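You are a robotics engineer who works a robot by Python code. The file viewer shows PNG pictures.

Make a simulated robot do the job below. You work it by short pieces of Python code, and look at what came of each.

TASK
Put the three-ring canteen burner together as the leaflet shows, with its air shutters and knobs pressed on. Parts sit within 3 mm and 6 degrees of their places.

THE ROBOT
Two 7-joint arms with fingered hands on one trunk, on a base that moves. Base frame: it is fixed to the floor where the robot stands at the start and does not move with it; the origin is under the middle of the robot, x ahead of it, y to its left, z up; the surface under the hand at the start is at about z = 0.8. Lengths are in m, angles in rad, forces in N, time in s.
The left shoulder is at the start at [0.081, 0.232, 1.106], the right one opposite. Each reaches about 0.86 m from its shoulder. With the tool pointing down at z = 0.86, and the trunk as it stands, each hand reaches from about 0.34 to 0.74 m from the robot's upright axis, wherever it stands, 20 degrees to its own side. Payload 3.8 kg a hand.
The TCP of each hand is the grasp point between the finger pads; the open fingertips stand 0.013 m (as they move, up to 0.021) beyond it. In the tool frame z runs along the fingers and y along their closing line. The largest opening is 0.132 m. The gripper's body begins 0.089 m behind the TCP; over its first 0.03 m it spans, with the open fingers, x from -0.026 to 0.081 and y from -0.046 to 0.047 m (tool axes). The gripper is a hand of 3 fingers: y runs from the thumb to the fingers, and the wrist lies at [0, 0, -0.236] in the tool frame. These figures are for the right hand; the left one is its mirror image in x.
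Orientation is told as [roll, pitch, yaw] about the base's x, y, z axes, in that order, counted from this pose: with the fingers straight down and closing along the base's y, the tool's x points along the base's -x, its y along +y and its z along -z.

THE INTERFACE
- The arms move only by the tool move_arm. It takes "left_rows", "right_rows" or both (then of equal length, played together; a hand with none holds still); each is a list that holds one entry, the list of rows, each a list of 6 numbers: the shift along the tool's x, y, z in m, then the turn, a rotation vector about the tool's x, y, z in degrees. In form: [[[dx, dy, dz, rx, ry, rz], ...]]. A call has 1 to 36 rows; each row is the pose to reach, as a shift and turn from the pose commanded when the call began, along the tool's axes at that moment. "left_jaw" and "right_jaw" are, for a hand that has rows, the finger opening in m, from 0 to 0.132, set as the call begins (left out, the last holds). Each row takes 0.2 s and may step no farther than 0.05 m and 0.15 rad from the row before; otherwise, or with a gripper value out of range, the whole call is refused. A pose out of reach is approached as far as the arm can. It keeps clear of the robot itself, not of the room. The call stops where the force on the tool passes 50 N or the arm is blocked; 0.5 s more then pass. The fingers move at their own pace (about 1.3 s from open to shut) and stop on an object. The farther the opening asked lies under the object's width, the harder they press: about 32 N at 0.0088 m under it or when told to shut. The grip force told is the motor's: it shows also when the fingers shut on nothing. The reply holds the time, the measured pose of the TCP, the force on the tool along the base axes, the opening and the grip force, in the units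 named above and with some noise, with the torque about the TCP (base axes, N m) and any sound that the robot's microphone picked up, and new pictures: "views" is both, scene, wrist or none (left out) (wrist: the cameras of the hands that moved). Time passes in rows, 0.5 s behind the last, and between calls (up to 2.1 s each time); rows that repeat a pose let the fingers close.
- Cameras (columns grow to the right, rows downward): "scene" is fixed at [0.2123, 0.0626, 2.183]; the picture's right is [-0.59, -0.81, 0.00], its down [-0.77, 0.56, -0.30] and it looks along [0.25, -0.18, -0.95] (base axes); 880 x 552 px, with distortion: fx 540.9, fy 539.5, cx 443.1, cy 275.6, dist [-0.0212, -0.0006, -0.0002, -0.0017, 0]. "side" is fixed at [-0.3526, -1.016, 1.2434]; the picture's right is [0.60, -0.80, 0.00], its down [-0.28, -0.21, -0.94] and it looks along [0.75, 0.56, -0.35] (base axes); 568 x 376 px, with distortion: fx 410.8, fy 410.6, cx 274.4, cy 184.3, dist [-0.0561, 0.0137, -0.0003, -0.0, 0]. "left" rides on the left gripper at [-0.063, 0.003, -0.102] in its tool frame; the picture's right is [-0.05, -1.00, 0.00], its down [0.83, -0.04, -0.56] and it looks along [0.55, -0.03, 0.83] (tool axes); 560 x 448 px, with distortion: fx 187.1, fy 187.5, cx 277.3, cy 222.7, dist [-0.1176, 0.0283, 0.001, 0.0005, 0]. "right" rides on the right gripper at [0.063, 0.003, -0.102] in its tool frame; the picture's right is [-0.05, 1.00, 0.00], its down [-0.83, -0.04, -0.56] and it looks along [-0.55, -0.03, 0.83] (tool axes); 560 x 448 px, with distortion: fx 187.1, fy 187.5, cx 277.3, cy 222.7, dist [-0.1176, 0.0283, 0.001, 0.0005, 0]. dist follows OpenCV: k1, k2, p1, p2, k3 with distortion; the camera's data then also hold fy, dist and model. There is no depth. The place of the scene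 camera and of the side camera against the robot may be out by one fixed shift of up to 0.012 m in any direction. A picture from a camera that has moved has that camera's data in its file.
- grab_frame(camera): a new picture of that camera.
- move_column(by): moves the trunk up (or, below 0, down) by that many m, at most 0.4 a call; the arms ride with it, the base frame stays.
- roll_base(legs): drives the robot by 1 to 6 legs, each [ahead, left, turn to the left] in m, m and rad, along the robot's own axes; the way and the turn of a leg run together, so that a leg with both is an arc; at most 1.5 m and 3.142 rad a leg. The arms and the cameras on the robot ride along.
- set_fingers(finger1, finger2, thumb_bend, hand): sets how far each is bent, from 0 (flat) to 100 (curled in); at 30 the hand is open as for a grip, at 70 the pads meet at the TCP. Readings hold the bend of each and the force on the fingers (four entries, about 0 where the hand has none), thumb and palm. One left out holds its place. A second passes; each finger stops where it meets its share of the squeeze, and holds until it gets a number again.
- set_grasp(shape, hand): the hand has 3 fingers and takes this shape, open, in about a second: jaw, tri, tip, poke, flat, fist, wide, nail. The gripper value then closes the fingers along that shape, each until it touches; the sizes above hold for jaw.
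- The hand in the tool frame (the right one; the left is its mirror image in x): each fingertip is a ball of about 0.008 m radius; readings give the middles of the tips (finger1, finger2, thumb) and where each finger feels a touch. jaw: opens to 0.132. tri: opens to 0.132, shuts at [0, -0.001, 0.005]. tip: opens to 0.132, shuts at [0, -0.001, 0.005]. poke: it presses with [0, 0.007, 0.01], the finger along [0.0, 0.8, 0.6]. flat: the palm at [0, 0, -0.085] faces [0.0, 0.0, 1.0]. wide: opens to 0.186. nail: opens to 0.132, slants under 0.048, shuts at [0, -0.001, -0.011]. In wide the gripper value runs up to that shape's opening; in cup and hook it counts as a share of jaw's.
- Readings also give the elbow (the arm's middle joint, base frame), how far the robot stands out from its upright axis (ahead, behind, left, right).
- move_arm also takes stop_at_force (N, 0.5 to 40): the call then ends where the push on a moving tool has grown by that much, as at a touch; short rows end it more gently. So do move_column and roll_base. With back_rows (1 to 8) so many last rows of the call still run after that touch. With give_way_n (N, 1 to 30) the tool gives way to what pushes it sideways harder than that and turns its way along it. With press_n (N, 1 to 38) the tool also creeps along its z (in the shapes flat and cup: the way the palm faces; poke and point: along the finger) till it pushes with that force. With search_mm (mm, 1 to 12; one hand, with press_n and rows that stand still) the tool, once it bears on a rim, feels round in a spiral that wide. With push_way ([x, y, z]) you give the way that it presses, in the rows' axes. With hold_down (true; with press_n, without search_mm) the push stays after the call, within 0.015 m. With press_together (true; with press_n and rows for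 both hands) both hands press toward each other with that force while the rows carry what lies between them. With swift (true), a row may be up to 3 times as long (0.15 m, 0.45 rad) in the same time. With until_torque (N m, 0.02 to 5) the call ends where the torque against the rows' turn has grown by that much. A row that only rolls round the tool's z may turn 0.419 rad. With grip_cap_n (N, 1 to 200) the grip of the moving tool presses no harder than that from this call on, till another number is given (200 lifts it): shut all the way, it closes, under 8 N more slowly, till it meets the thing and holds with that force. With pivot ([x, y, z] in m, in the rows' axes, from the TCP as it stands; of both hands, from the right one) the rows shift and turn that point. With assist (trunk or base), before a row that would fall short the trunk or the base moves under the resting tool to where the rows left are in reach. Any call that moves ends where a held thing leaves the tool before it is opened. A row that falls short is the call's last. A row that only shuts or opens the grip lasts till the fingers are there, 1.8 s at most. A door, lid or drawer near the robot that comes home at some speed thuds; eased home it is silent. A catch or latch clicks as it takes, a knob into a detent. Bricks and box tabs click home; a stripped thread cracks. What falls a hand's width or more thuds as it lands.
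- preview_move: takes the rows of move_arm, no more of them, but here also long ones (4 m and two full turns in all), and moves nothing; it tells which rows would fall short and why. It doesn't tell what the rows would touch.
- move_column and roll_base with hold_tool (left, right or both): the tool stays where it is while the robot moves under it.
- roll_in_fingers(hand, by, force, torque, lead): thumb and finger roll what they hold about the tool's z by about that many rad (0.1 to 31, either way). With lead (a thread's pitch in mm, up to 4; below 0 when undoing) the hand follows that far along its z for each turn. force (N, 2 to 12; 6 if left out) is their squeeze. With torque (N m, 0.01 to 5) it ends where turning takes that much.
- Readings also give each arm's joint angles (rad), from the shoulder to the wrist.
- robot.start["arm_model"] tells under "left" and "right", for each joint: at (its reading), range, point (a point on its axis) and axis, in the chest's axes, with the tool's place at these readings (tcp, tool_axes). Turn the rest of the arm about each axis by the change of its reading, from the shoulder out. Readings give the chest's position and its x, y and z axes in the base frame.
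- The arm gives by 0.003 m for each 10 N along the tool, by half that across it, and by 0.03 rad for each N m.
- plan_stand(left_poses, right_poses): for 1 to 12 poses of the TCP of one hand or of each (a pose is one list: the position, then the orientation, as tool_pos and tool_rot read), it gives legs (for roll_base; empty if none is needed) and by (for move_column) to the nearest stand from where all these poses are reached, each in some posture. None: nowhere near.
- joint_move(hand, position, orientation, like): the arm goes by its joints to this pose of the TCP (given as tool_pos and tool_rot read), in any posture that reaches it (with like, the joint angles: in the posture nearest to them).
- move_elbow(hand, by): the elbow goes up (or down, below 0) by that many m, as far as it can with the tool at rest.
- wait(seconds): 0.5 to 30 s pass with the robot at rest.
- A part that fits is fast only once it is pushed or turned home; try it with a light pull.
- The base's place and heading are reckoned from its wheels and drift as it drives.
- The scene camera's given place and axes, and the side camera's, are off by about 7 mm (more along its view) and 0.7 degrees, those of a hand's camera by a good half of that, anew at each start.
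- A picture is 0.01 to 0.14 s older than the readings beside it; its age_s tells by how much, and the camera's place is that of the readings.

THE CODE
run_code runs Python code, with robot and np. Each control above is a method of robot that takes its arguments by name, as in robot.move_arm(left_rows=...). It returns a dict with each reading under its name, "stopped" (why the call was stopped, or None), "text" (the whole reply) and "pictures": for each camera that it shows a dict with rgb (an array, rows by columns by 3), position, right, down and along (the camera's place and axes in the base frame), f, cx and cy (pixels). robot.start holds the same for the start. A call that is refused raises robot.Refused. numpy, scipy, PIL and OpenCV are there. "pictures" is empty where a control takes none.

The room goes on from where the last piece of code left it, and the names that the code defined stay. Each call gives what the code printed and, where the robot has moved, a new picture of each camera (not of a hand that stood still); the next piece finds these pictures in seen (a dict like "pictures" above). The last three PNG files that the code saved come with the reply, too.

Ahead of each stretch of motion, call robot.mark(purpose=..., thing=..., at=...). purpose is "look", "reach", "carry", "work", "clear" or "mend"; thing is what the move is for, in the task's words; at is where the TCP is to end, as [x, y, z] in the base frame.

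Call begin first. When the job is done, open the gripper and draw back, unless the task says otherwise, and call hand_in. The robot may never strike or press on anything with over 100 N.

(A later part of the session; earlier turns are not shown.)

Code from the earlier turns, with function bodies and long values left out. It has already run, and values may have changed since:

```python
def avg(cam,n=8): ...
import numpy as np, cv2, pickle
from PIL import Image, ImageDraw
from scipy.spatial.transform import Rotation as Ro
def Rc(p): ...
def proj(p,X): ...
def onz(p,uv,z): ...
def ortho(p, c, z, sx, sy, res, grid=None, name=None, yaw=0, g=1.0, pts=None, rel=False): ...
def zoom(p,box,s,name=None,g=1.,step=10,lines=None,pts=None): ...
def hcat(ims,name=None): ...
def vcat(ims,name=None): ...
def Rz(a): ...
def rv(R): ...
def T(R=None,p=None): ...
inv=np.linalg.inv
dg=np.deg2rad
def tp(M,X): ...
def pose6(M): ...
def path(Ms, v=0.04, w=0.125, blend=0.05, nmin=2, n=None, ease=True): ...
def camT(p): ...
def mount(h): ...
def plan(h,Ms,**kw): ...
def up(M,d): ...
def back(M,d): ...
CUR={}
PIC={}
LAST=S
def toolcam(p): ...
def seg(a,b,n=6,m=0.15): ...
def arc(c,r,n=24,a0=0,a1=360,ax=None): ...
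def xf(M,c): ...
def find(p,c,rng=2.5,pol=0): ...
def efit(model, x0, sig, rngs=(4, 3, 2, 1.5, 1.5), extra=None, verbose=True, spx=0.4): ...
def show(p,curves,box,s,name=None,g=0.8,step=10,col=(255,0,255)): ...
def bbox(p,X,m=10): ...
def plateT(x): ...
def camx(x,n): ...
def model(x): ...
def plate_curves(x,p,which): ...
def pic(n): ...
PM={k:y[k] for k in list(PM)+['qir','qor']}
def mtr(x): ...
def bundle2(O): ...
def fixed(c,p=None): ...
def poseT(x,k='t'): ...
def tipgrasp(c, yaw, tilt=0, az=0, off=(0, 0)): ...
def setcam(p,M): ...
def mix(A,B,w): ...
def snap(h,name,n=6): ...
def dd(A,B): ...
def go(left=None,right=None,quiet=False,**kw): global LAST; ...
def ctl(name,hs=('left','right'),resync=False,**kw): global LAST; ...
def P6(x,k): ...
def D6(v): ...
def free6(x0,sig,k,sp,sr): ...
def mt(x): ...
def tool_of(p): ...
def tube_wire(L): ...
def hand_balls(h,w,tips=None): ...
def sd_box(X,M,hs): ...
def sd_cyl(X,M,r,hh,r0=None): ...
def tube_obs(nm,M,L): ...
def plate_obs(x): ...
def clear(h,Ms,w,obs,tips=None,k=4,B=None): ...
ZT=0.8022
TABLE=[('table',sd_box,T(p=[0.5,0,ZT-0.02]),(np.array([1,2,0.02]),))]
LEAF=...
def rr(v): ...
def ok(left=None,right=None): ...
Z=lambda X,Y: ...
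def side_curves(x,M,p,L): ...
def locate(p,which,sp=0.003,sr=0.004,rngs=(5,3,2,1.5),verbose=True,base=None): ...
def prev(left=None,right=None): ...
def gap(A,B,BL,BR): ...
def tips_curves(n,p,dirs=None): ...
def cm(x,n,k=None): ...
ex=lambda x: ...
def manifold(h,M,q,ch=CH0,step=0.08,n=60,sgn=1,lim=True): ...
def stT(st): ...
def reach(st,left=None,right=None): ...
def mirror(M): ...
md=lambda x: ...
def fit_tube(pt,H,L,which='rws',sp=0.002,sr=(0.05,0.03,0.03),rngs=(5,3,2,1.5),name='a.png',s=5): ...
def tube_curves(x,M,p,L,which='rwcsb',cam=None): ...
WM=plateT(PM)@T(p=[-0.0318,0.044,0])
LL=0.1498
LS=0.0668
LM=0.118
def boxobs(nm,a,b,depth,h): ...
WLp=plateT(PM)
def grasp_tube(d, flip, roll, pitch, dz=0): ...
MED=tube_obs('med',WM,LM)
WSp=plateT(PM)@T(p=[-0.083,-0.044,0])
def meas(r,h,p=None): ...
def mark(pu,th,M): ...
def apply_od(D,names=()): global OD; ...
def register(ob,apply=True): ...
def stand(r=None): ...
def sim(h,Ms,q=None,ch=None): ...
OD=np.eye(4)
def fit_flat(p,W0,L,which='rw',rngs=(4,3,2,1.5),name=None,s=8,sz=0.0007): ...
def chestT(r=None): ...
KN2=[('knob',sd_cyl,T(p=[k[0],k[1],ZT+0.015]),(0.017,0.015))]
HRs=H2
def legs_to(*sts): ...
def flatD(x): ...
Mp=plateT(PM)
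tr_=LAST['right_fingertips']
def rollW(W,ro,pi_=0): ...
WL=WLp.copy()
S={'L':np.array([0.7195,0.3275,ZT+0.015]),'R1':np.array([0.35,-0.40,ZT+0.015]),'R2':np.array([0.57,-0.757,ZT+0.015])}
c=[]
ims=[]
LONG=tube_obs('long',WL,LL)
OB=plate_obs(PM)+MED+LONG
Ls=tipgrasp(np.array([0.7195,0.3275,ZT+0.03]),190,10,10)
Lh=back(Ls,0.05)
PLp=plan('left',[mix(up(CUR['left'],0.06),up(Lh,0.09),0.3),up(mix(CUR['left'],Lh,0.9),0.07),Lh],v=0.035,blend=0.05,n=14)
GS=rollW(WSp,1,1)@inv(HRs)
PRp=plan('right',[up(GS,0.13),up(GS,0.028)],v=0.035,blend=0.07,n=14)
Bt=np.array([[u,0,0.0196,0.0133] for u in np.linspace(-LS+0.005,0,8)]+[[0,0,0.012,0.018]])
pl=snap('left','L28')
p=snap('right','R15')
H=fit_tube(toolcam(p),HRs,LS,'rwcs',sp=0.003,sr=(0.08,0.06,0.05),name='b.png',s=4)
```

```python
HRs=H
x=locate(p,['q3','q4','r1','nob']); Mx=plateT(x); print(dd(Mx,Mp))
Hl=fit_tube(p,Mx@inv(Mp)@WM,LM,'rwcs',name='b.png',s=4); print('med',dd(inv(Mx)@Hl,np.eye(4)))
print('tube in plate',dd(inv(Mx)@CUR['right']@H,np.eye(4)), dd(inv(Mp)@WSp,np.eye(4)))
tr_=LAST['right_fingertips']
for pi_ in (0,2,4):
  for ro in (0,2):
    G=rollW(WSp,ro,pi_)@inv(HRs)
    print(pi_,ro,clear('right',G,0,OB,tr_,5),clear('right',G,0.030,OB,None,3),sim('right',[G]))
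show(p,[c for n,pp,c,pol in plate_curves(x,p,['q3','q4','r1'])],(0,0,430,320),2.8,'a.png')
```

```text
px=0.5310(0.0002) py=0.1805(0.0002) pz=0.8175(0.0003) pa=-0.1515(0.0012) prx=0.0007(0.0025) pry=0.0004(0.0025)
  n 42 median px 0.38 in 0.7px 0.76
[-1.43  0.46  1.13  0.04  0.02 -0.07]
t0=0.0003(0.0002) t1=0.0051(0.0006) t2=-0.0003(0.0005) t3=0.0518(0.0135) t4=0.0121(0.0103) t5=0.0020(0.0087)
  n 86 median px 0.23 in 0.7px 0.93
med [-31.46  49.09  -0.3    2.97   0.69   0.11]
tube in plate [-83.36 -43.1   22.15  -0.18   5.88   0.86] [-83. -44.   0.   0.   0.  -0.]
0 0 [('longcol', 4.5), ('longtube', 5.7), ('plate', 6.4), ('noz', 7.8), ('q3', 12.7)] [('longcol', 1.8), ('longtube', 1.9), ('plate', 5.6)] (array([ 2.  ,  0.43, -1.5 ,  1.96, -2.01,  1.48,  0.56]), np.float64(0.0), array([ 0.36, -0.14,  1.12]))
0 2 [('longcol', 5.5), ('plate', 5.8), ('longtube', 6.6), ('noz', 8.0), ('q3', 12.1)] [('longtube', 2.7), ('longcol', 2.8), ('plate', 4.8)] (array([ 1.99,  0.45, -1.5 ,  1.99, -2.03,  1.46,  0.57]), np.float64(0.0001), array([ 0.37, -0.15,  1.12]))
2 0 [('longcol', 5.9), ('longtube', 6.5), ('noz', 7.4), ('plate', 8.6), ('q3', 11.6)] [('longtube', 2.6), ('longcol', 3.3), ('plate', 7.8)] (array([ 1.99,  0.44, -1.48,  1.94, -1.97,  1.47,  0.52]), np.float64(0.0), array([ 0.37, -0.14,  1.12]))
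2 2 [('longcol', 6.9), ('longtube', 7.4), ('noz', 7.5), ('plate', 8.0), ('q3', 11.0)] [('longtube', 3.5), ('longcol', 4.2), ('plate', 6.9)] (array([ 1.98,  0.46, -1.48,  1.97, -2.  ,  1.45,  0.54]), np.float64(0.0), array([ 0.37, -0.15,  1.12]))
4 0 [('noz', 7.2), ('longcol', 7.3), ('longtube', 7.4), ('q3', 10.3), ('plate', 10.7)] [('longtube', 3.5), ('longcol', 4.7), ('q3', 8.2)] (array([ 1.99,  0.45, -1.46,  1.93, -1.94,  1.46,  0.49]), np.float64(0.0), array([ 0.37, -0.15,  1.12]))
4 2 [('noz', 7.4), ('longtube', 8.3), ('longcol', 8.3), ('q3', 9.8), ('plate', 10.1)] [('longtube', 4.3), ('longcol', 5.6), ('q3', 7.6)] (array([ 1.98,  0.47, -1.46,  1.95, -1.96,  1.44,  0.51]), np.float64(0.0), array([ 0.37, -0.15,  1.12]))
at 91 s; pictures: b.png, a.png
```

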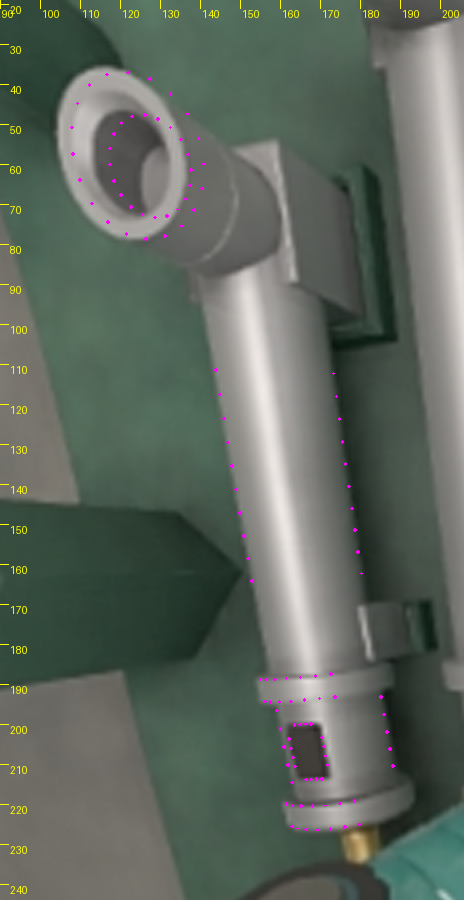

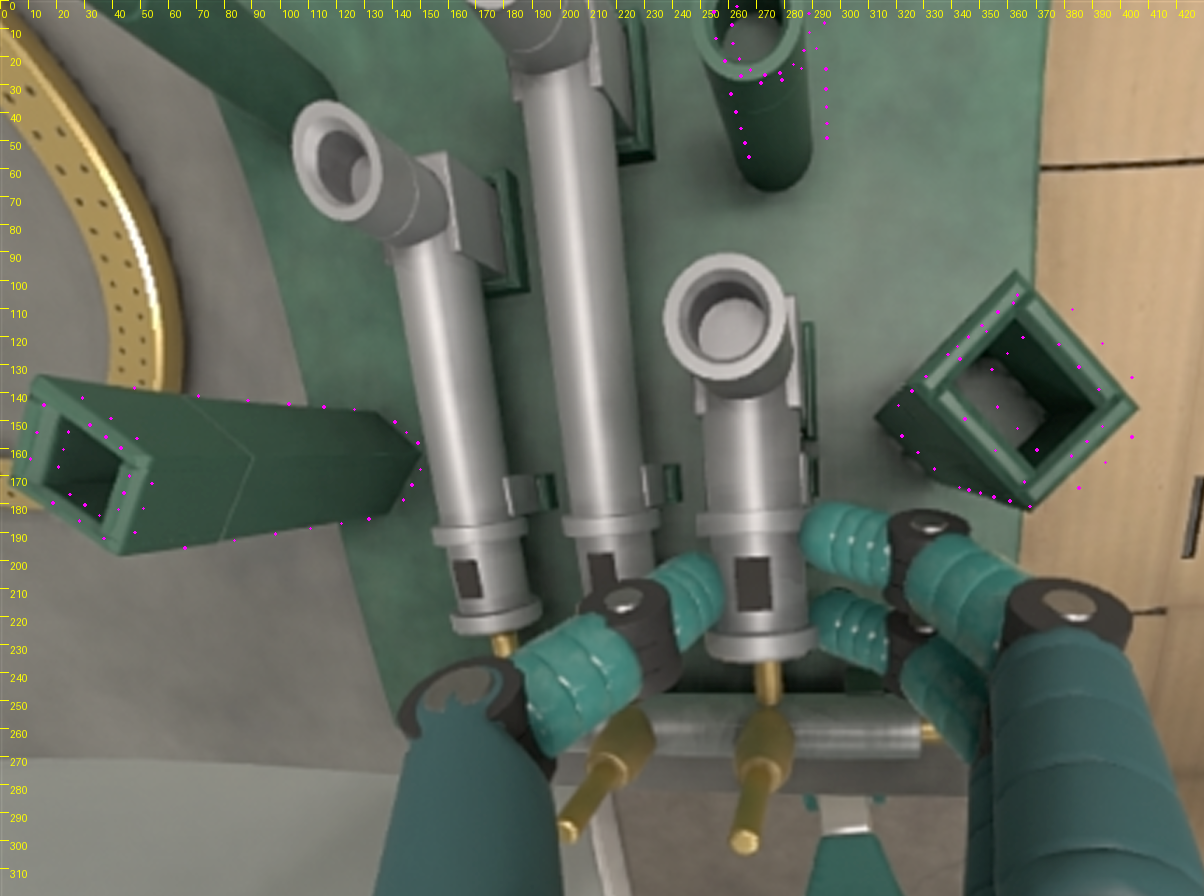

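```python
def score(model,y):
    s=0
    for nm,p,c,pol in model(y):
        f=find(p,c,1.0,pol); e=((proj(p,c[0])-f[0])*f[1]).sum(1); s+=(f[2]*np.exp(-0.5*(e/0.5)**2)).sum()
    return s
def locate2(p,which,span=0.006,step=0.002,zs=(0,),base=None,top=3,verbose=True):
    b=dict(base or PM); model=lambda y:plate_curves(y,p,which); c=[]
    def sc(y):
        s=0
        for nm,pp,cu,pol in model(y):
            f=find(pp,cu,2.5,pol); e=((proj(pp,cu[0])-f[0])*f[1]).sum(1); s+=(f[2]*np.exp(-0.5*(e/1.3)**2)).sum()
        return s
    for dx in np.arange(-span,span+1e-6,step):
        for dy in np.arange(-span,span+1e-6,step):
            for dz in zs:
                y=dict(b); y['px']+=dx; y['py']+=dy; y['pz']+=dz; c.append((sc(y),y))
    c.sort(key=lambda t:-t[0]); out=[]
    for s,y in c[:top]:
        z=locate(p,which,sp=0.003,sr=0.006,rngs=(3,2,1.5),verbose=False,base=y); out.append((score(model,z),z))
    out.sort(key=lambda t:-t[0])
    if verbose: print([(round(s,1),dd(plateT(z),plateT(PM))) for s,z in out])
    return out[0][1]
import time; t0=time.time()
x=locate2(p,['q3','q4','r1','nob']); print(time.time()-t0); Mx=plateT(x)
Hl=fit_tube(p,Mx@inv(Mp)@WM,LM,'rwcs',name='b.png',s=4); print('med',dd(inv(Mx)@Hl,np.eye(4)))
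print('tube in plate',dd(inv(Mx)@CUR['right']@H,np.eye(4)), dd(inv(Mp)@WSp,np.eye(4)))
show(p,[c for n,pp,c,pol in plate_curves(x,p,['q3','q4','r1'])],(0,0,430,320),2.8,'a.png')
```

```text
[(np.float64(61.3), array([-0.04,  4.44,  1.  , -0.17, -0.03,  0.13])), (np.float64(61.2), array([-0.08,  4.39,  1.07, -0.21, -0.03,  0.12])), (np.float64(40.6), array([-0.93,  4.64,  0.13, -0.  , -0.09,  0.32]))]
2.736492872238159
t0=0.0001(0.0002) t1=-0.0003(0.0005) t2=0.0014(0.0004) t3=-0.0135(0.0103) t4=0.0029(0.0079) t5=0.0067(0.0075)
  n 114 median px 0.23 in 0.7px 0.92
med [-31.67  43.71   1.36  -0.77   0.16   0.39]
tube in plate [-84.28 -47.03  22.25   0.02   5.96   0.67] [-83. -44.   0.   0.   0.  -0.]
at 91 s; pictures: b.png, a.png
```

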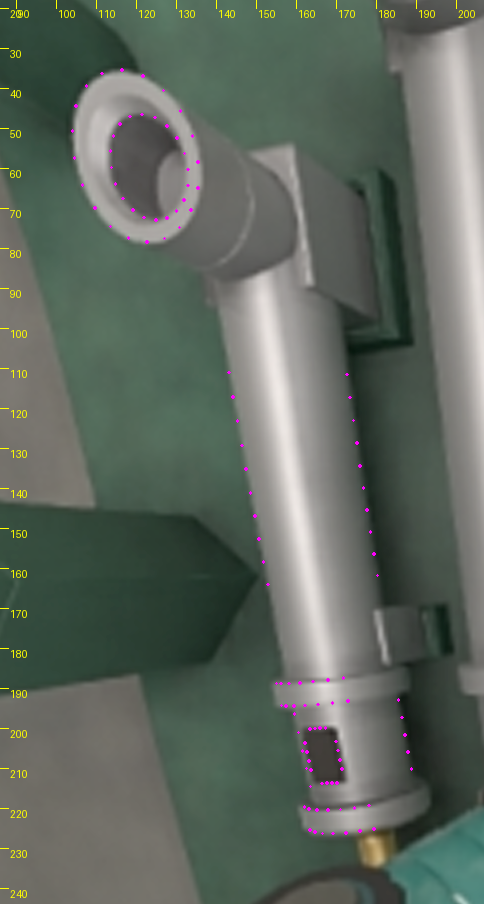

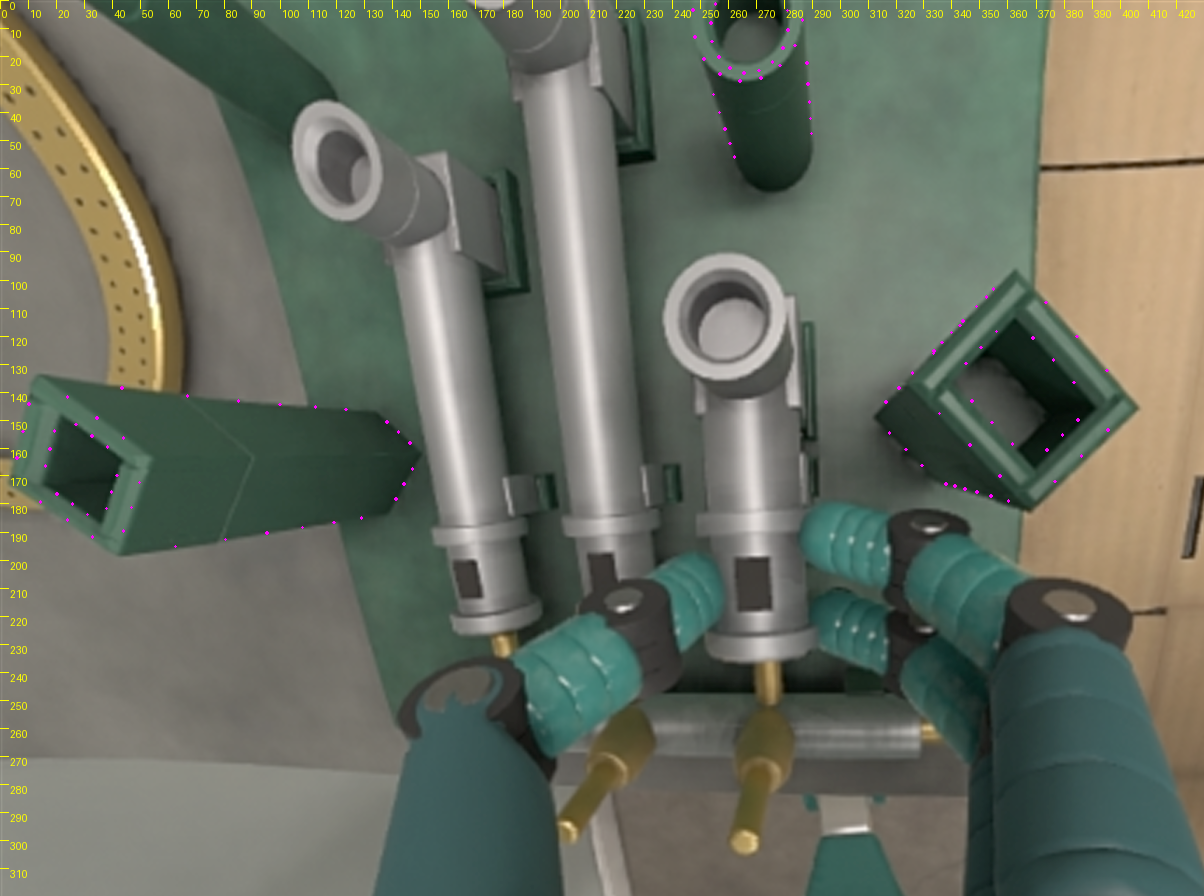

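```python
GS=rollW(Mx@T(p=[-0.083,-0.044,0]),0.5,0.5)@inv(HRs)
P=[mix(CUR['right'],up(GS,0.012),0.5)]+[up(GS,d) for d in (0.012,0.009,0.005,0.002,-0.001,-0.003)]
ok(right=P)
r=go(right=P,stop_at_force=6)
p=snap('right','R16')
H=fit_tube(toolcam(p),HRs,LS,'rwcs',sp=0.003,sr=(0.08,0.06,0.05),name='b.png',s=4); print(dd(H,HRs))
x=locate2(p,['q3','q4','nob'],span=0.002,base=x); Mx=plateT(x)
print('tube in plate',dd(inv(Mx)@CUR['right']@H,np.eye(4)))
zoom(p,(150,60,400,300),4,'a.png',g=0.6)
```

```text
every row is in reach
t=92.5 stopped: None
  right pos [0.3962, 0.1461, 0.8424] rot [-0.115, 0.387, 2.952] F [2.0, -1.3, 1.0] M [-0.07, -0.06, -0.08] w 0.0236 g 32.2
     q [1.993, 0.424, -1.494, 1.955, -2.012, 1.477, 0.552] elbow [0.3703, -0.1474, 1.1166] ff [13.2, 15.8, 0.0, 0.1, 27.3, 0.0]
  > right joints allow a turn about the tool's z of: [2.793, -3.665]
     meas [0.3908 0.1578 0.8417] minus goal [-0.42 -0.94  1.74  0.03 -0.28  0.08] 
t0=0.0007(0.0003) t1=0.0000(0.0008) t2=0.0015(0.0004) t3=-0.0062(0.0184) t4=-0.0275(0.0101) t5=-0.0021(0.0077)
  n 87 median px 0.16 in 0.7px 0.86
[ 1.26 -0.16 -1.11 -0.32  1.58 -0.17]
[(np.float64(25.9), array([ 1.53,  3.87,  1.29, -0.05,  0.07,  0.16])), (np.float64(25.5), array([ 1.53,  3.79,  1.13, -0.06,  0.06,  0.19])), (np.float64(22.8), array([ 0.63,  2.12,  1.28,  0.01, -0.09, -0.07]))]
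tube in plate [-84.01 -43.52  -1.87   0.04  -1.19  -0.15]
at 92 s; pictures: scene, right, side, b.png, a.png
```

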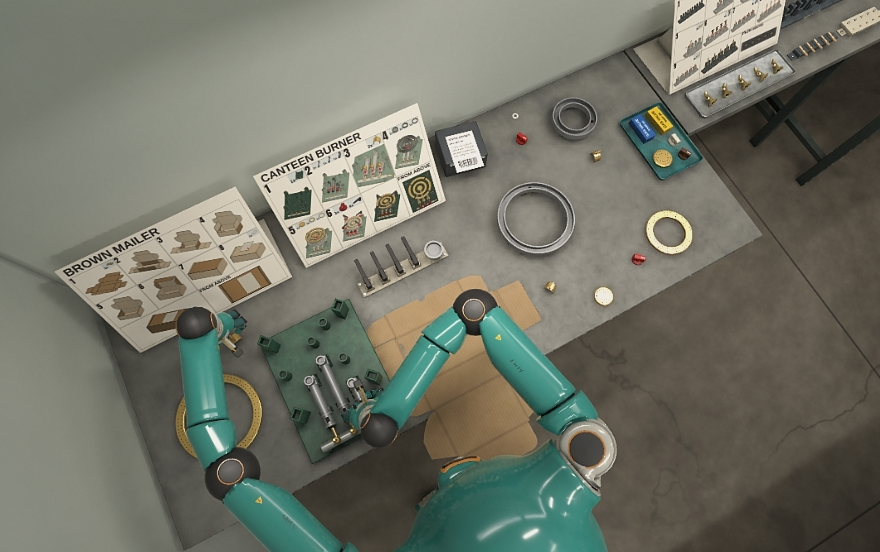

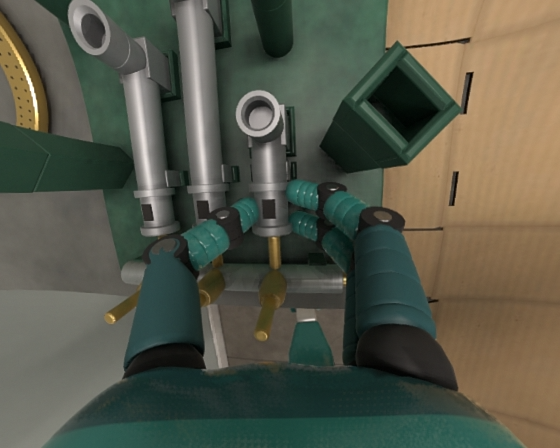

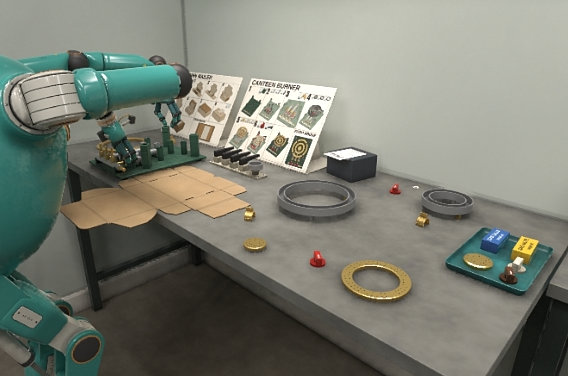

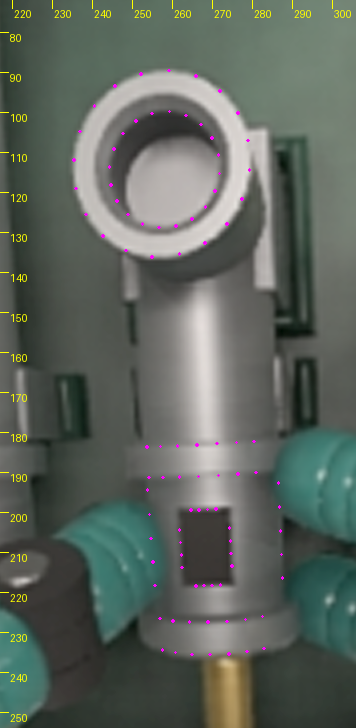

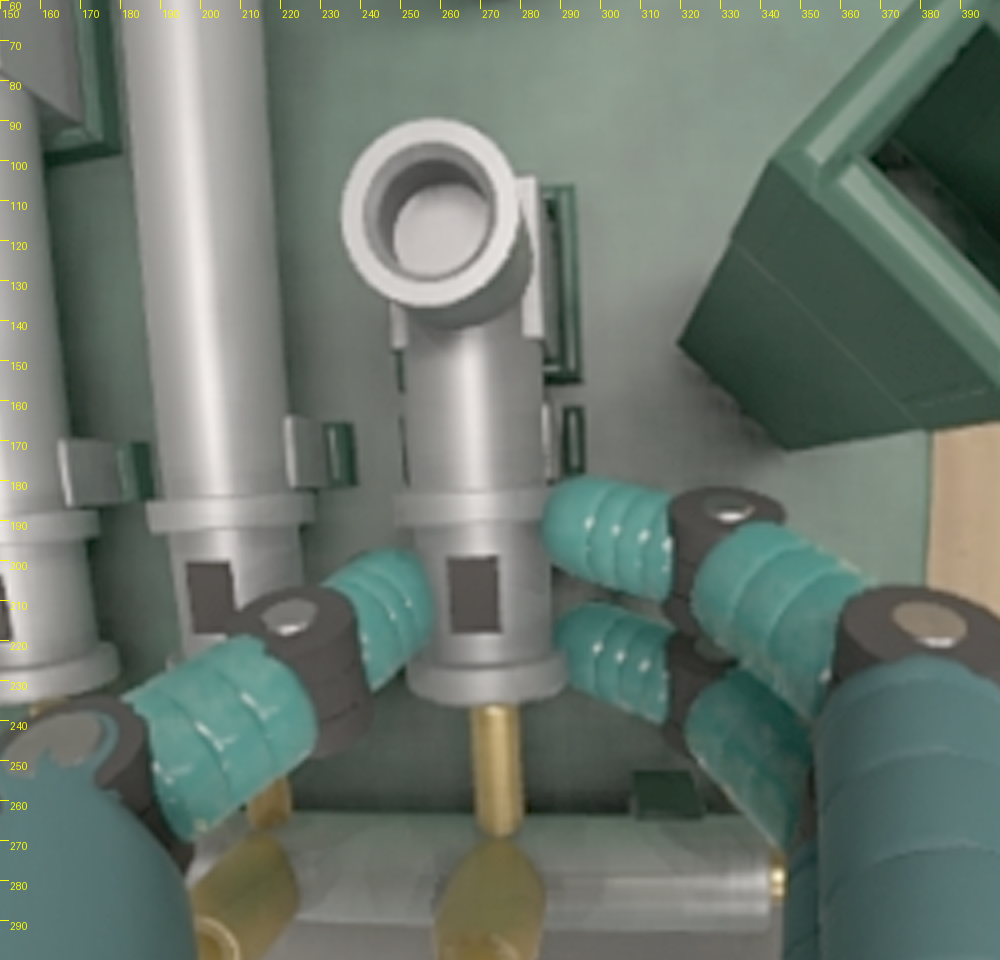

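```python
pl=snap('left','L29',10)
a=zoom(pl,(255,150,305,205),14,step=5,g=0.8)
q=pic('L13'); uv=proj(q,S['L']); b=zoom(q,(uv[0]-35,uv[1]-30,uv[0]+35,uv[1]+30),10,step=5,g=0.8)
hcat([a,b],'a.png')
sd=fixed('side',avg('side',10)); ims=[]
for k in ('R1','R2'):
    uv=proj(sd,S[k]); ims.append(zoom(sd,(uv[0]-14,uv[1]-14,uv[0]+14,uv[1]+14),18,step=5))
q=pic('R14'); uv=proj(q,S['R1']); ims.append(zoom(q,(uv[0]-22,uv[1]-20,uv[0]+22,uv[1]+20),12,step=5))
hcat(ims,'b.png')
print(pose6(CUR['left']), pl['position'])
```

```text
[0.7101799510943756, 0.32585662391641607, 0.8858720225391654, 0.0, 0.17453292519943298, -2.96705972839036] [0.6222 0.3079 0.9774]
at 92 s; pictures: a.png, b.png
```

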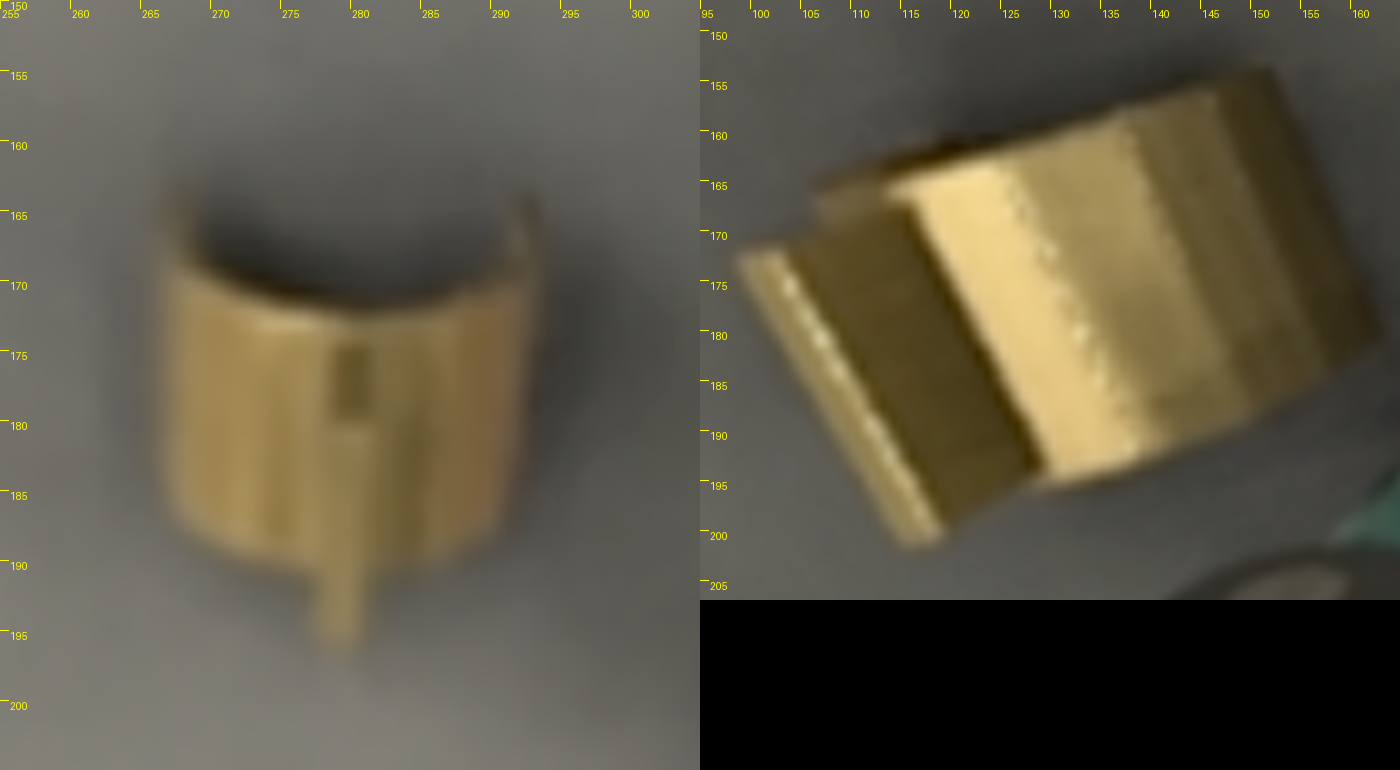

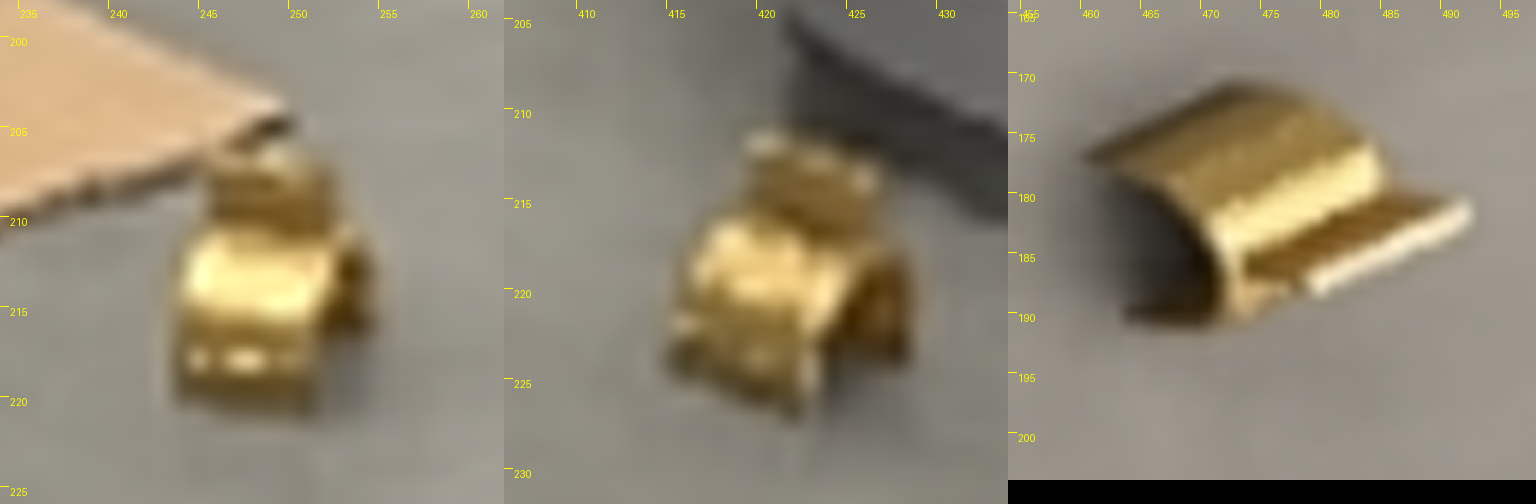

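```python
SM=dict(Ro=0.0135,Ri=0.0113,hl=0.0098,lg=0.009,tl=0.009,tt=0.0015,th=0.023)
def shut_curves(x,M,p,which=''):
    cam=tp(inv(M),p['position']); ax=([0,1.,0],[0,0,1.]); Ro_,Ri,hl,lg,tl,tt,th=[x[k] for k in ('Ro','Ri','hl','lg','tl','tt','th')]
    o=[]; c0=tp(inv(x.get('M0',M)),p['position']) if 'M0' not in p else tp(inv(p['M0']),p['position'])
    sx=1 if c0[0]>0 else -1; sy=1 if c0[1]>0 else -1; endv=abs(c0[0])>0.035; sidev=abs(c0[1])>0.035
    el=np.rad2deg(np.arctan2(c0[2],c0[1])); a0,a1=max(5,el-72),min(175,el+72)
    for s in (1,-1):
        for b0,b1 in ((a0,min(78,a1)),(max(102,a0),a1)):
            if b1-b0>10 and not (sidev and (b0-90)*sy>0): o.append(arc([s*hl,0,0],Ro_,5,b0,b1,ax))
        o.append(seg([s*tl,-tt,th],[s*tl,tt,th],1,0.5))
        o.append(seg([-tl,s*tt,th],[tl,s*tt,th],5))
    if endv and not sidev:
        o.append(arc([sx*hl,0,0],Ri,8,25,155,ax))
        for s in (1,-1): o+=[seg([-hl,s*Ro_,0.001],[hl,s*Ro_,0.001],4),seg([sx*hl,s*Ro_,0],[sx*hl,s*Ro_,-lg],2,0.3),seg([sx*tl,s*tt,Ro_],[sx*tl,s*tt,th],2,0.3)]
    if sidev:
        o+=[seg([-hl,sy*Ro_,-lg],[hl,sy*Ro_,-lg],5),seg([-tl,sy*tt,Ro_],[tl,sy*tt,Ro_],5)]
        for s in (1,-1): o+=[seg([s*tl,sy*tt,Ro_],[s*tl,sy*tt,th],3,0.25),seg([s*hl,sy*Ro_,0],[s*hl,sy*Ro_,-lg],2,0.3)]
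    return [('s',p,xf(M,c),0) for c in o]
def shT(y,k): return T(Rz(y[k+'a']),[y[k+'x'],y[k+'y'],y[k+'z']+y['lg']])
names=['L29','L13','L12']; ps_=[pic(n) for n in names]
x0=dict(SM); sig=dict(Ro=0.001,Ri=0.001,hl=0.001,lg=0.003,tl=0.001,tt=0.0005,th=0.003)
for n,q in zip(names,ps_):
    x0.update({n+'x':0.7195,n+'y':0.3275,n+'z':ZT,n+'a':dg(10)}); sig.update({n+'x':0.003,n+'y':0.003,n+'z':0.0007,n+'a':0.05})
# first guess from the tab's top
X1=onz(ps_[0],(279.7,188.2),ZT+0.032); X2=onz(ps_[1],(109,186.5),ZT+0.032); print(X1,X2)
x0['L29x'],x0['L29y']=X1[:2]
for n in names[1:]: x0[n+'x'],x0[n+'y']=X2[:2]
for n,q in zip(names,ps_): q['M0']=shT(x0,n)
model=lambda y:sum([shut_curves(y,shT(y,n),q) for n,q in zip(names,ps_)],[])
y=efit(model,x0,sig,rngs=(3,2,1.5,1.2),extra=lambda y:[(y['L13x']-y['L12x'])/0.001,(y['L13y']-y['L12y'])/0.001,(y['L13x']-y['L29x'])/0.002,(y['L13y']-y['L29y'])/0.002])
ims=[]
for n,q in zip(names,ps_):
    cs=[c for _,_,c,_ in shut_curves(y,shT(y,n),q)]; b=bbox(q,np.vstack([c[0] for c in cs]),6); ims.append(show(q,cs,b,520/(b[3]-b[1]),step=0))
hcat(ims,'a.png')
```

```text
[0.7132 0.3298 0.8342] [0.7201 0.3282 0.8342]
Ro=0.0131(0.0003) Ri=0.0123(0.0005) hl=0.0099(0.0001) lg=0.0083(0.0007) tl=0.0086(0.0001) tt=0.0015(0.0001) th=0.0228(0.0004) L29x=0.7135(0.0005) L29y=0.3298(0.0002) L29z=0.8018(0.0007) L29a=0.1762(0.0175) L13x=0.7194(0.0002) L13y=0.3289(0.0005) L13z=0.8025(0.0006) L13a=0.1889(0.0157) L12x=0.7204(0.0003) L12y=0.3285(0.0006) L12z=0.8018(0.0006) L12a=0.1655(0.0231)
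  n 124 median px 0.2 in 0.7px 0.94
at 92 s; pictures: a.png
```

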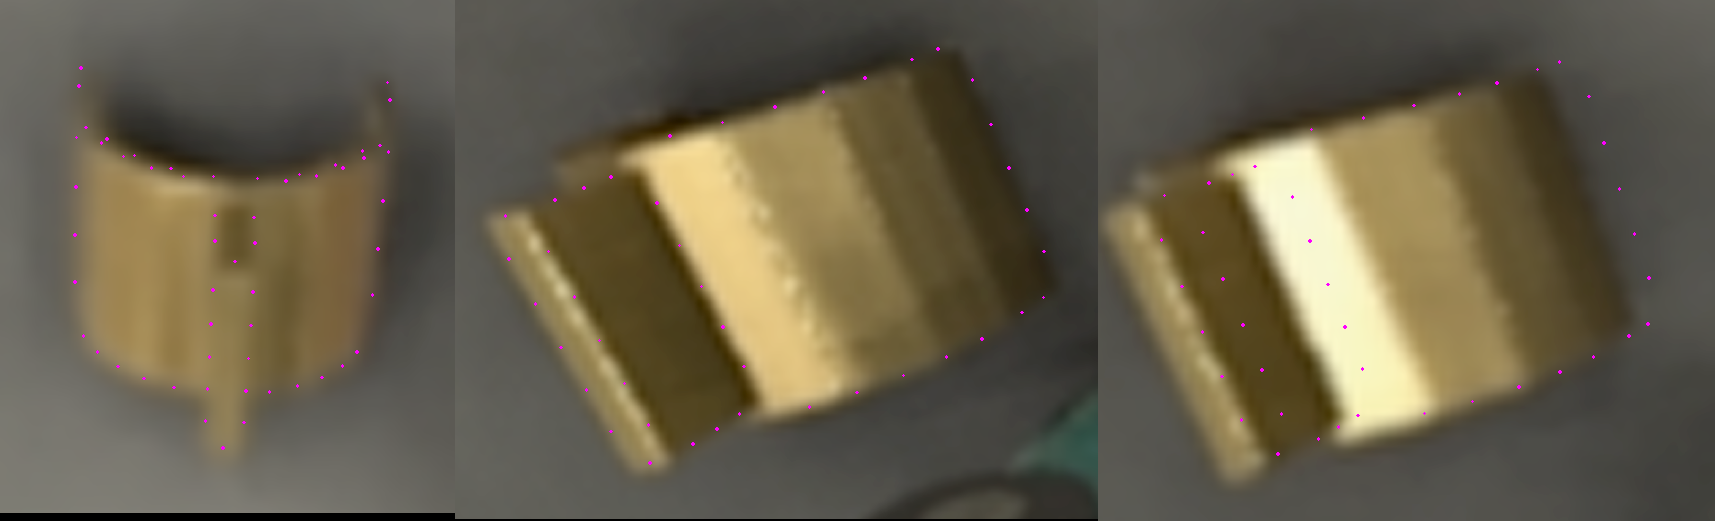

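```python
for k in SM: SM[k]=float(y[k])
SM.update(Ro=0.0132,Ri=0.0114)
def mpose(h,n=16):
    Ms=[camT(robot.grab_frame(camera=h)['pictures'][h])@inv(mount(h)) for i in range(n)]
    P=np.array([M[:3,3] for M in Ms]); R=Ro.from_matrix([M[:3,:3] for M in Ms]).mean().as_matrix()
    return OD@T(R,P.mean(0)),P.std(0)*1e3
try:
    for h in ('left','right'):
        M,s=mpose(h); print(h,dd(M,CUR[h]),s)
except Exception as e: print('err',e); r_=robot.grab_frame(camera='left'); print(r_.keys())
xq=locate2(pl,['q2'],span=0.004,zs=(-0.002,0,0.002))
show(pl,[c for n,pp,c,pol in plate_curves(xq,pl,['q2'])],(80,0,300,140),5,'a.png')
```

```text
left [ 1.25  0.07  3.37 -0.14 -0.29  0.37] [0. 0. 0.]
right [ 0.26 -0.48  1.3   0.06 -0.31  0.04] [0. 0. 0.]
[(np.float64(33.3), array([-3.3 ,  1.82, -1.67,  0.03, -0.14, -0.01])), (np.float64(33.0), array([-3.36,  1.87, -1.48,  0.01, -0.11, -0.03])), (np.float64(23.8), array([-2.33,  0.43, -1.22,  0.01, -0.05, -0.05]))]
at 92 s; pictures: a.png
```

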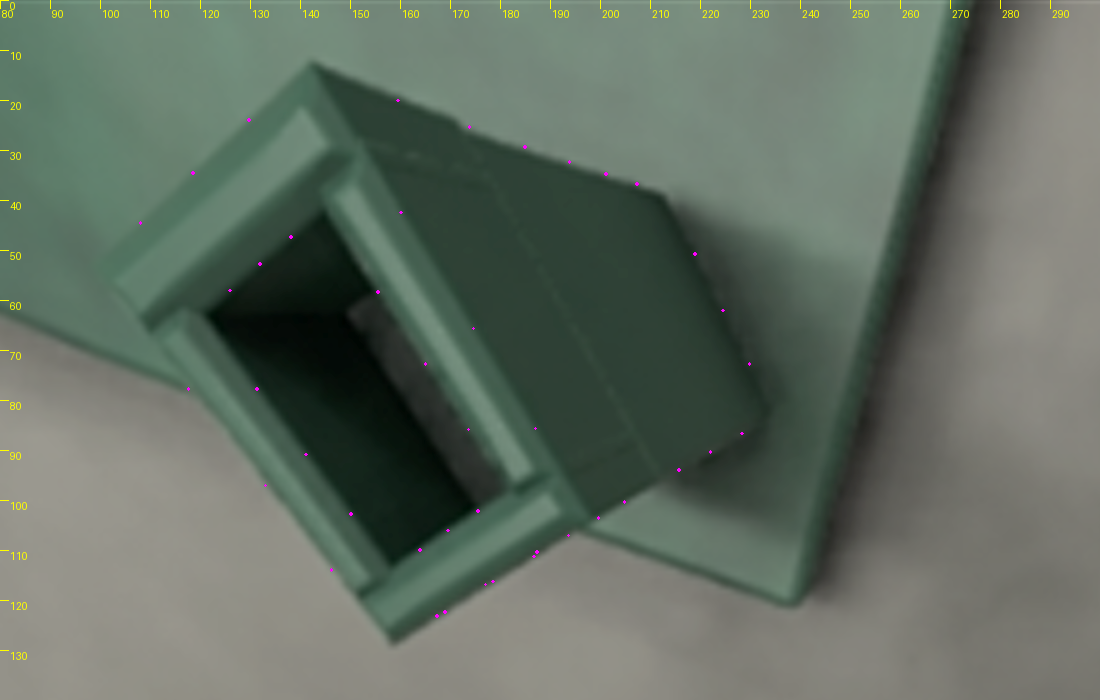

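```python
def fit_shut(p,M,sp=(0.003,0.003,0.0005),sr=(0,0,0.06),name='a.png',rngs=(3,2,1.5,1.2),verbose=True):
    x0=dict(SM); sig={}; free6(x0,sig,'t',sp,sr); p=dict(p); p['M0']=M
    model=lambda y:shut_curves(y,M@D6(P6(y,'t')),p)
    y=efit(model,x0,sig,rngs=rngs,verbose=verbose); cs=[c for _,_,c,_ in model(y)]
    if name: b=bbox(p,np.vstack([c[0] for c in cs]),8); show(p,cs,b,520/(b[3]-b[1]),name,step=0)
    return M@D6(P6(y,'t'))
SL=fit_shut(pl,T(Rz(dg(10)),[0.7155,0.3301,ZT-0.002+SM['lg']])); print(SL[:3,3],np.rad2deg(rv(SL[:3,:3])))
for tl in (0,2,4,6):
    G=tipgrasp(SL[:3,3]+[0,0,0.0195],190,tl,10); print(tl,sim('left',[G]),clear('left',G,0.03,LEAF+OB+KN2)); prev(left=plan('left',[G]))
```

```text
t0=-0.0010(0.0004) t1=0.0001(0.0002) t2=-0.0000(0.0005) t5=-0.0055(0.0204)
  n 54 median px 0.29 in 0.7px 0.91
[0.7145 0.33   0.8084] [0.     0.     9.6858]
0 (array([ 1.88,  0.52, -1.56,  0.11, -1.28,  1.47,  1.78]), np.float64(0.0242), array([0.39, 0.36, 1.1 ])) [('plate', 31.2), ('q2', 37.3), ('leaf', 61.0), ('r4', 99.4)]
left hand would fall short: row 3, 4 (row 3: the arm is stretched; short by 0.02 m and 0.07 rad; the last pose is in reach with the trunk moved by -0.15 m; with assist the robot looks for a place from which the rows are in reach)
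2 (array([ 1.88,  0.52, -1.57,  0.11, -1.29,  1.44,  1.79]), np.float64(0.0171), array([0.39, 0.36, 1.1 ])) [('plate', 30.9), ('q2', 34.9), ('leaf', 61.1), ('r4', 95.1)]
left hand would fall short: row 3, 4 (row 3: the arm is stretched; short by 0.014 m and 0.035 rad; the last pose is in reach with the trunk moved by -0.05 m; with assist the robot looks for a place from which the rows are in reach)
4 (array([ 1.88,  0.51, -1.55,  0.1 , -1.32,  1.41,  1.78]), np.float64(0.0073), array([0.39, 0.34, 1.09])) [('plate', 30.7), ('q2', 32.8), ('leaf', 61.3), ('r4', 90.7)]
left hand would fall short: row 3, 4 (row 3: the arm is stretched; short by 0.005 m and 0.017 rad; the last pose is in reach with the trunk moved by -0.05 m; with assist the robot looks for a place from which the rows are in reach)
6 (array([ 1.87,  0.57, -1.54,  0.22, -1.35,  1.37,  1.85]), np.float64(0.0001), array([0.39, 0.33, 1.09])) [('plate', 30.4), ('q2', 30.8), ('leaf', 61.4), ('r4', 86.3)]
every row is in reach
at 92 s; pictures: scene, side, a.png
```

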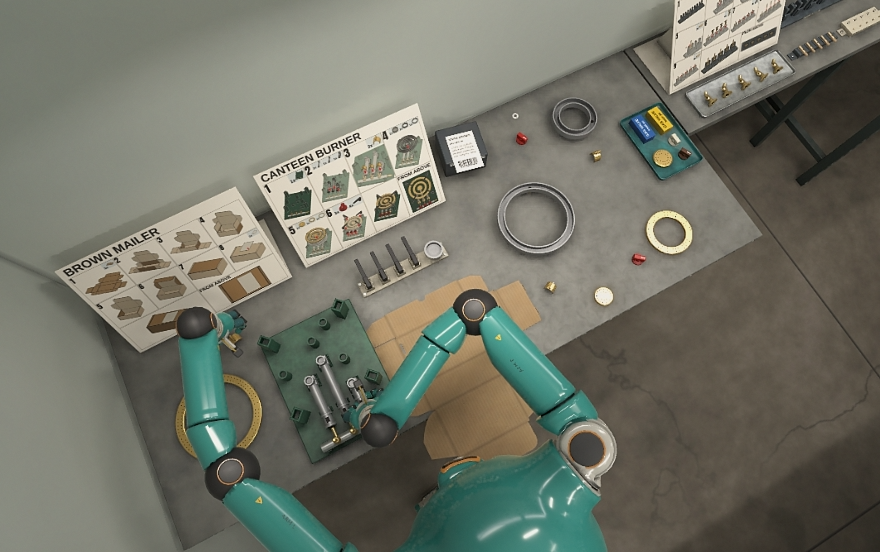

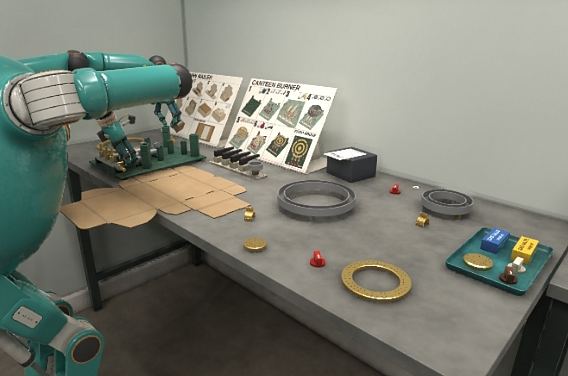

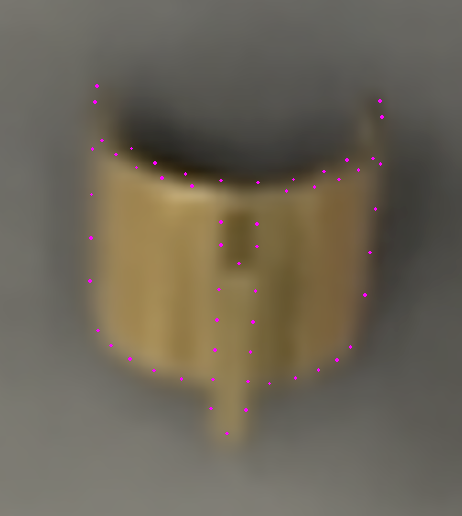

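```python
q=pic('R14'); A=onz(q,(479.5,188),ZT+0.031); B_=onz(q,(492.5,181.5),ZT+0.031); print(A,B_,np.rad2deg(np.arctan2(*(B_-A)[[1,0]])),np.linalg.norm(B_-A))
sc=fixed('scene',avg('scene',10))
ims=[ortho(sc,S[k],ZT+0.025,0.07,0.07,0.00015,0.01) for k in ('R1','R2')]
hcat(ims,'b.png')
SR1=fit_shut(q,T(Rz(np.arctan2(*(B_-A)[[1,0]])),[*((A+B_)/2)[:2],ZT+SM['lg']]),sr=(0,0,0.15)); print(SR1[:3,3],np.rad2deg(rv(SR1[:3,:3])))
```

```text
[ 0.3474 -0.3924  0.8332] [ 0.3546 -0.4084  0.8332] -65.63149338792175 0.017586309169823934
t0=-0.0011(0.0005) t1=0.0006(0.0004) t2=0.0000(0.0005) t5=-0.0140(0.0333)
  n 42 median px 0.2 in 0.7px 0.88
[ 0.3511 -0.3991  0.8105] [  0.      0.    -66.431]
at 92 s; pictures: b.png, a.png
```

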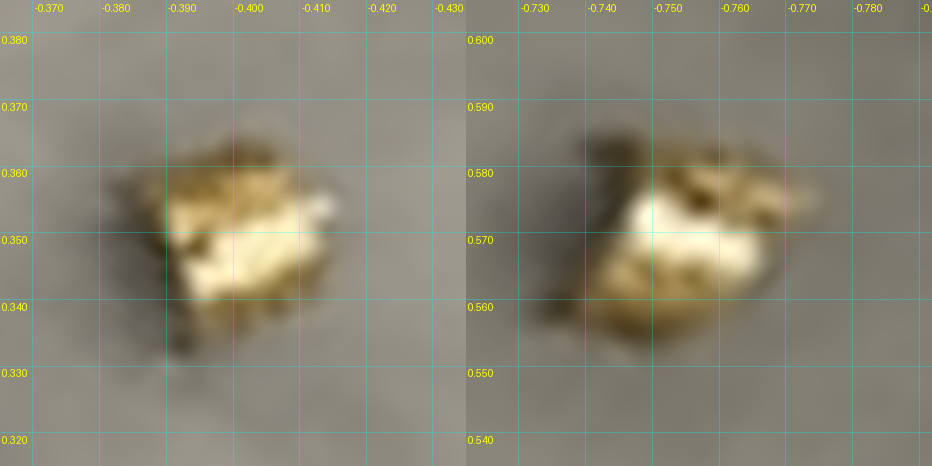

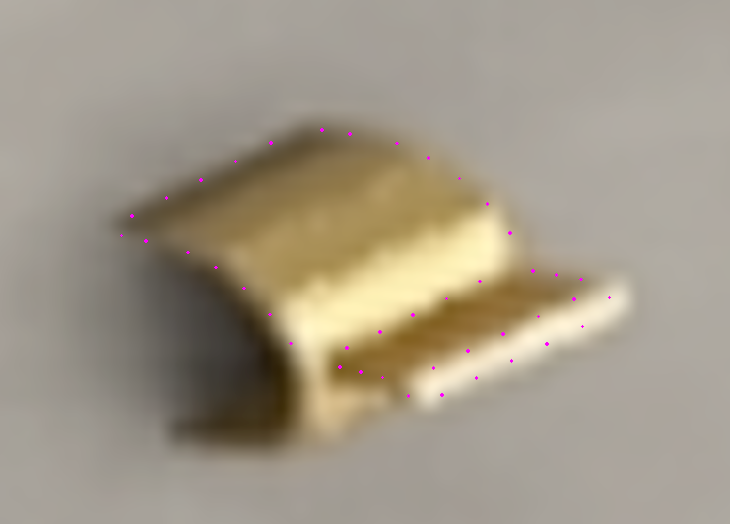

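```python
WS=WSp.copy(); SHORT=tube_obs('short',WS,LS); OB=plate_obs(PM)+MED+LONG+SHORT
G0=up(CUR['right'],0.0015)
Rg=tipgrasp(SR1[:3,3]+[0,0,0.0195],113.6,0,0); Rh=up(Rg,0.045)
PRp=[G0,G0,G0]+path([G0,up(G0,0.075),up(mix(G0,Rh,0.2),0.125),up(mix(G0,Rh,0.9),0.07),Rh],v=0.042,blend=0.05)
print(len(PRp),clear('right',[T(p=[0,-0.004,0])@M for M in PRp],0.030,OB+TABLE,None,5))
Lg=tipgrasp(SL[:3,3]+[0,0,0.0215],190,8.5,10)
n=len(PRp); PLp=plan('left',[Lg],v=0.012,n=8); PLp=[CUR['left']]*(n-8)+PLp
print(sim('left',PLp),sim('right',PRp))
ok(left=PLp,right=PRp)
mark('reach','air shutters',Rh)
r=go(left=PLp,right=PRp,left_jaw=0.017,right_jaw=0.030)
pl=snap('left','L30',10); p=snap('right','R17',10)
hcat([zoom(pl,(200,120,360,280),4.5,step=10),zoom(p,(200,100,360,260),4.5,step=10)],'b.png')
```

```text
22 [('longcol', 1.9), ('longtube', 1.9), ('shorttube', 2.7), ('shortcol', 3.1), ('plate', 5.5)]
(array([ 1.87,  0.73, -1.56,  0.56, -1.39,  1.29,  2.03]), np.float64(0.0001), array([0.39, 0.38, 1.1 ])) (array([ 1.57,  1.94, -1.36,  1.95, -1.35,  1.28, -0.09]), np.float64(0.0), array([ 0.07, -0.46,  1.19]))
every row is in reach
t=97.3 stopped: None
  left pos [0.722, 0.3209, 0.8362] rot [0.004, 0.15, -2.963] F [-0.8, 0.1, 0.5] M [0.0, 0.01, 0.0] w 0.0167 g 0.1
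     q [1.876, 0.737, -1.557, 0.565, -1.388, 1.29, 2.04] elbow [0.3941, 0.3687, 1.1048] ff [0.0, 0.1, 0.1, 0.0, 0.0, 0.1]
  right pos [0.3555, -0.4098, 0.8812] rot [-0.001, -0.005, 1.983] F [-0.2, 0.2, -0.3] M [0.01, -0.01, 0.0] w 0.0301 g 0.1
     q [1.489, 1.939, -1.281, 1.948, -1.346, 1.279, -0.099] elbow [0.0731, -0.4682, 1.1955] ff [0.0, 0.0, 0.1, 0.0, 0.0, 0.0]
  > left joints allow a turn about the tool's z of: [5.061, -0.873]
  > right joints allow a turn about the tool's z of: [2.967, -2.793]
     meas [0.7145 0.3312 0.8359] minus goal [ 0.7   1.31  1.51 -0.19 -0.16  0.31] 
     meas [ 0.3505 -0.3984  0.8804] minus goal [-0.61  0.72  0.96  0.17  0.1   0.1 ]
at 97 s; pictures: scene, right, left, side, b.png
```

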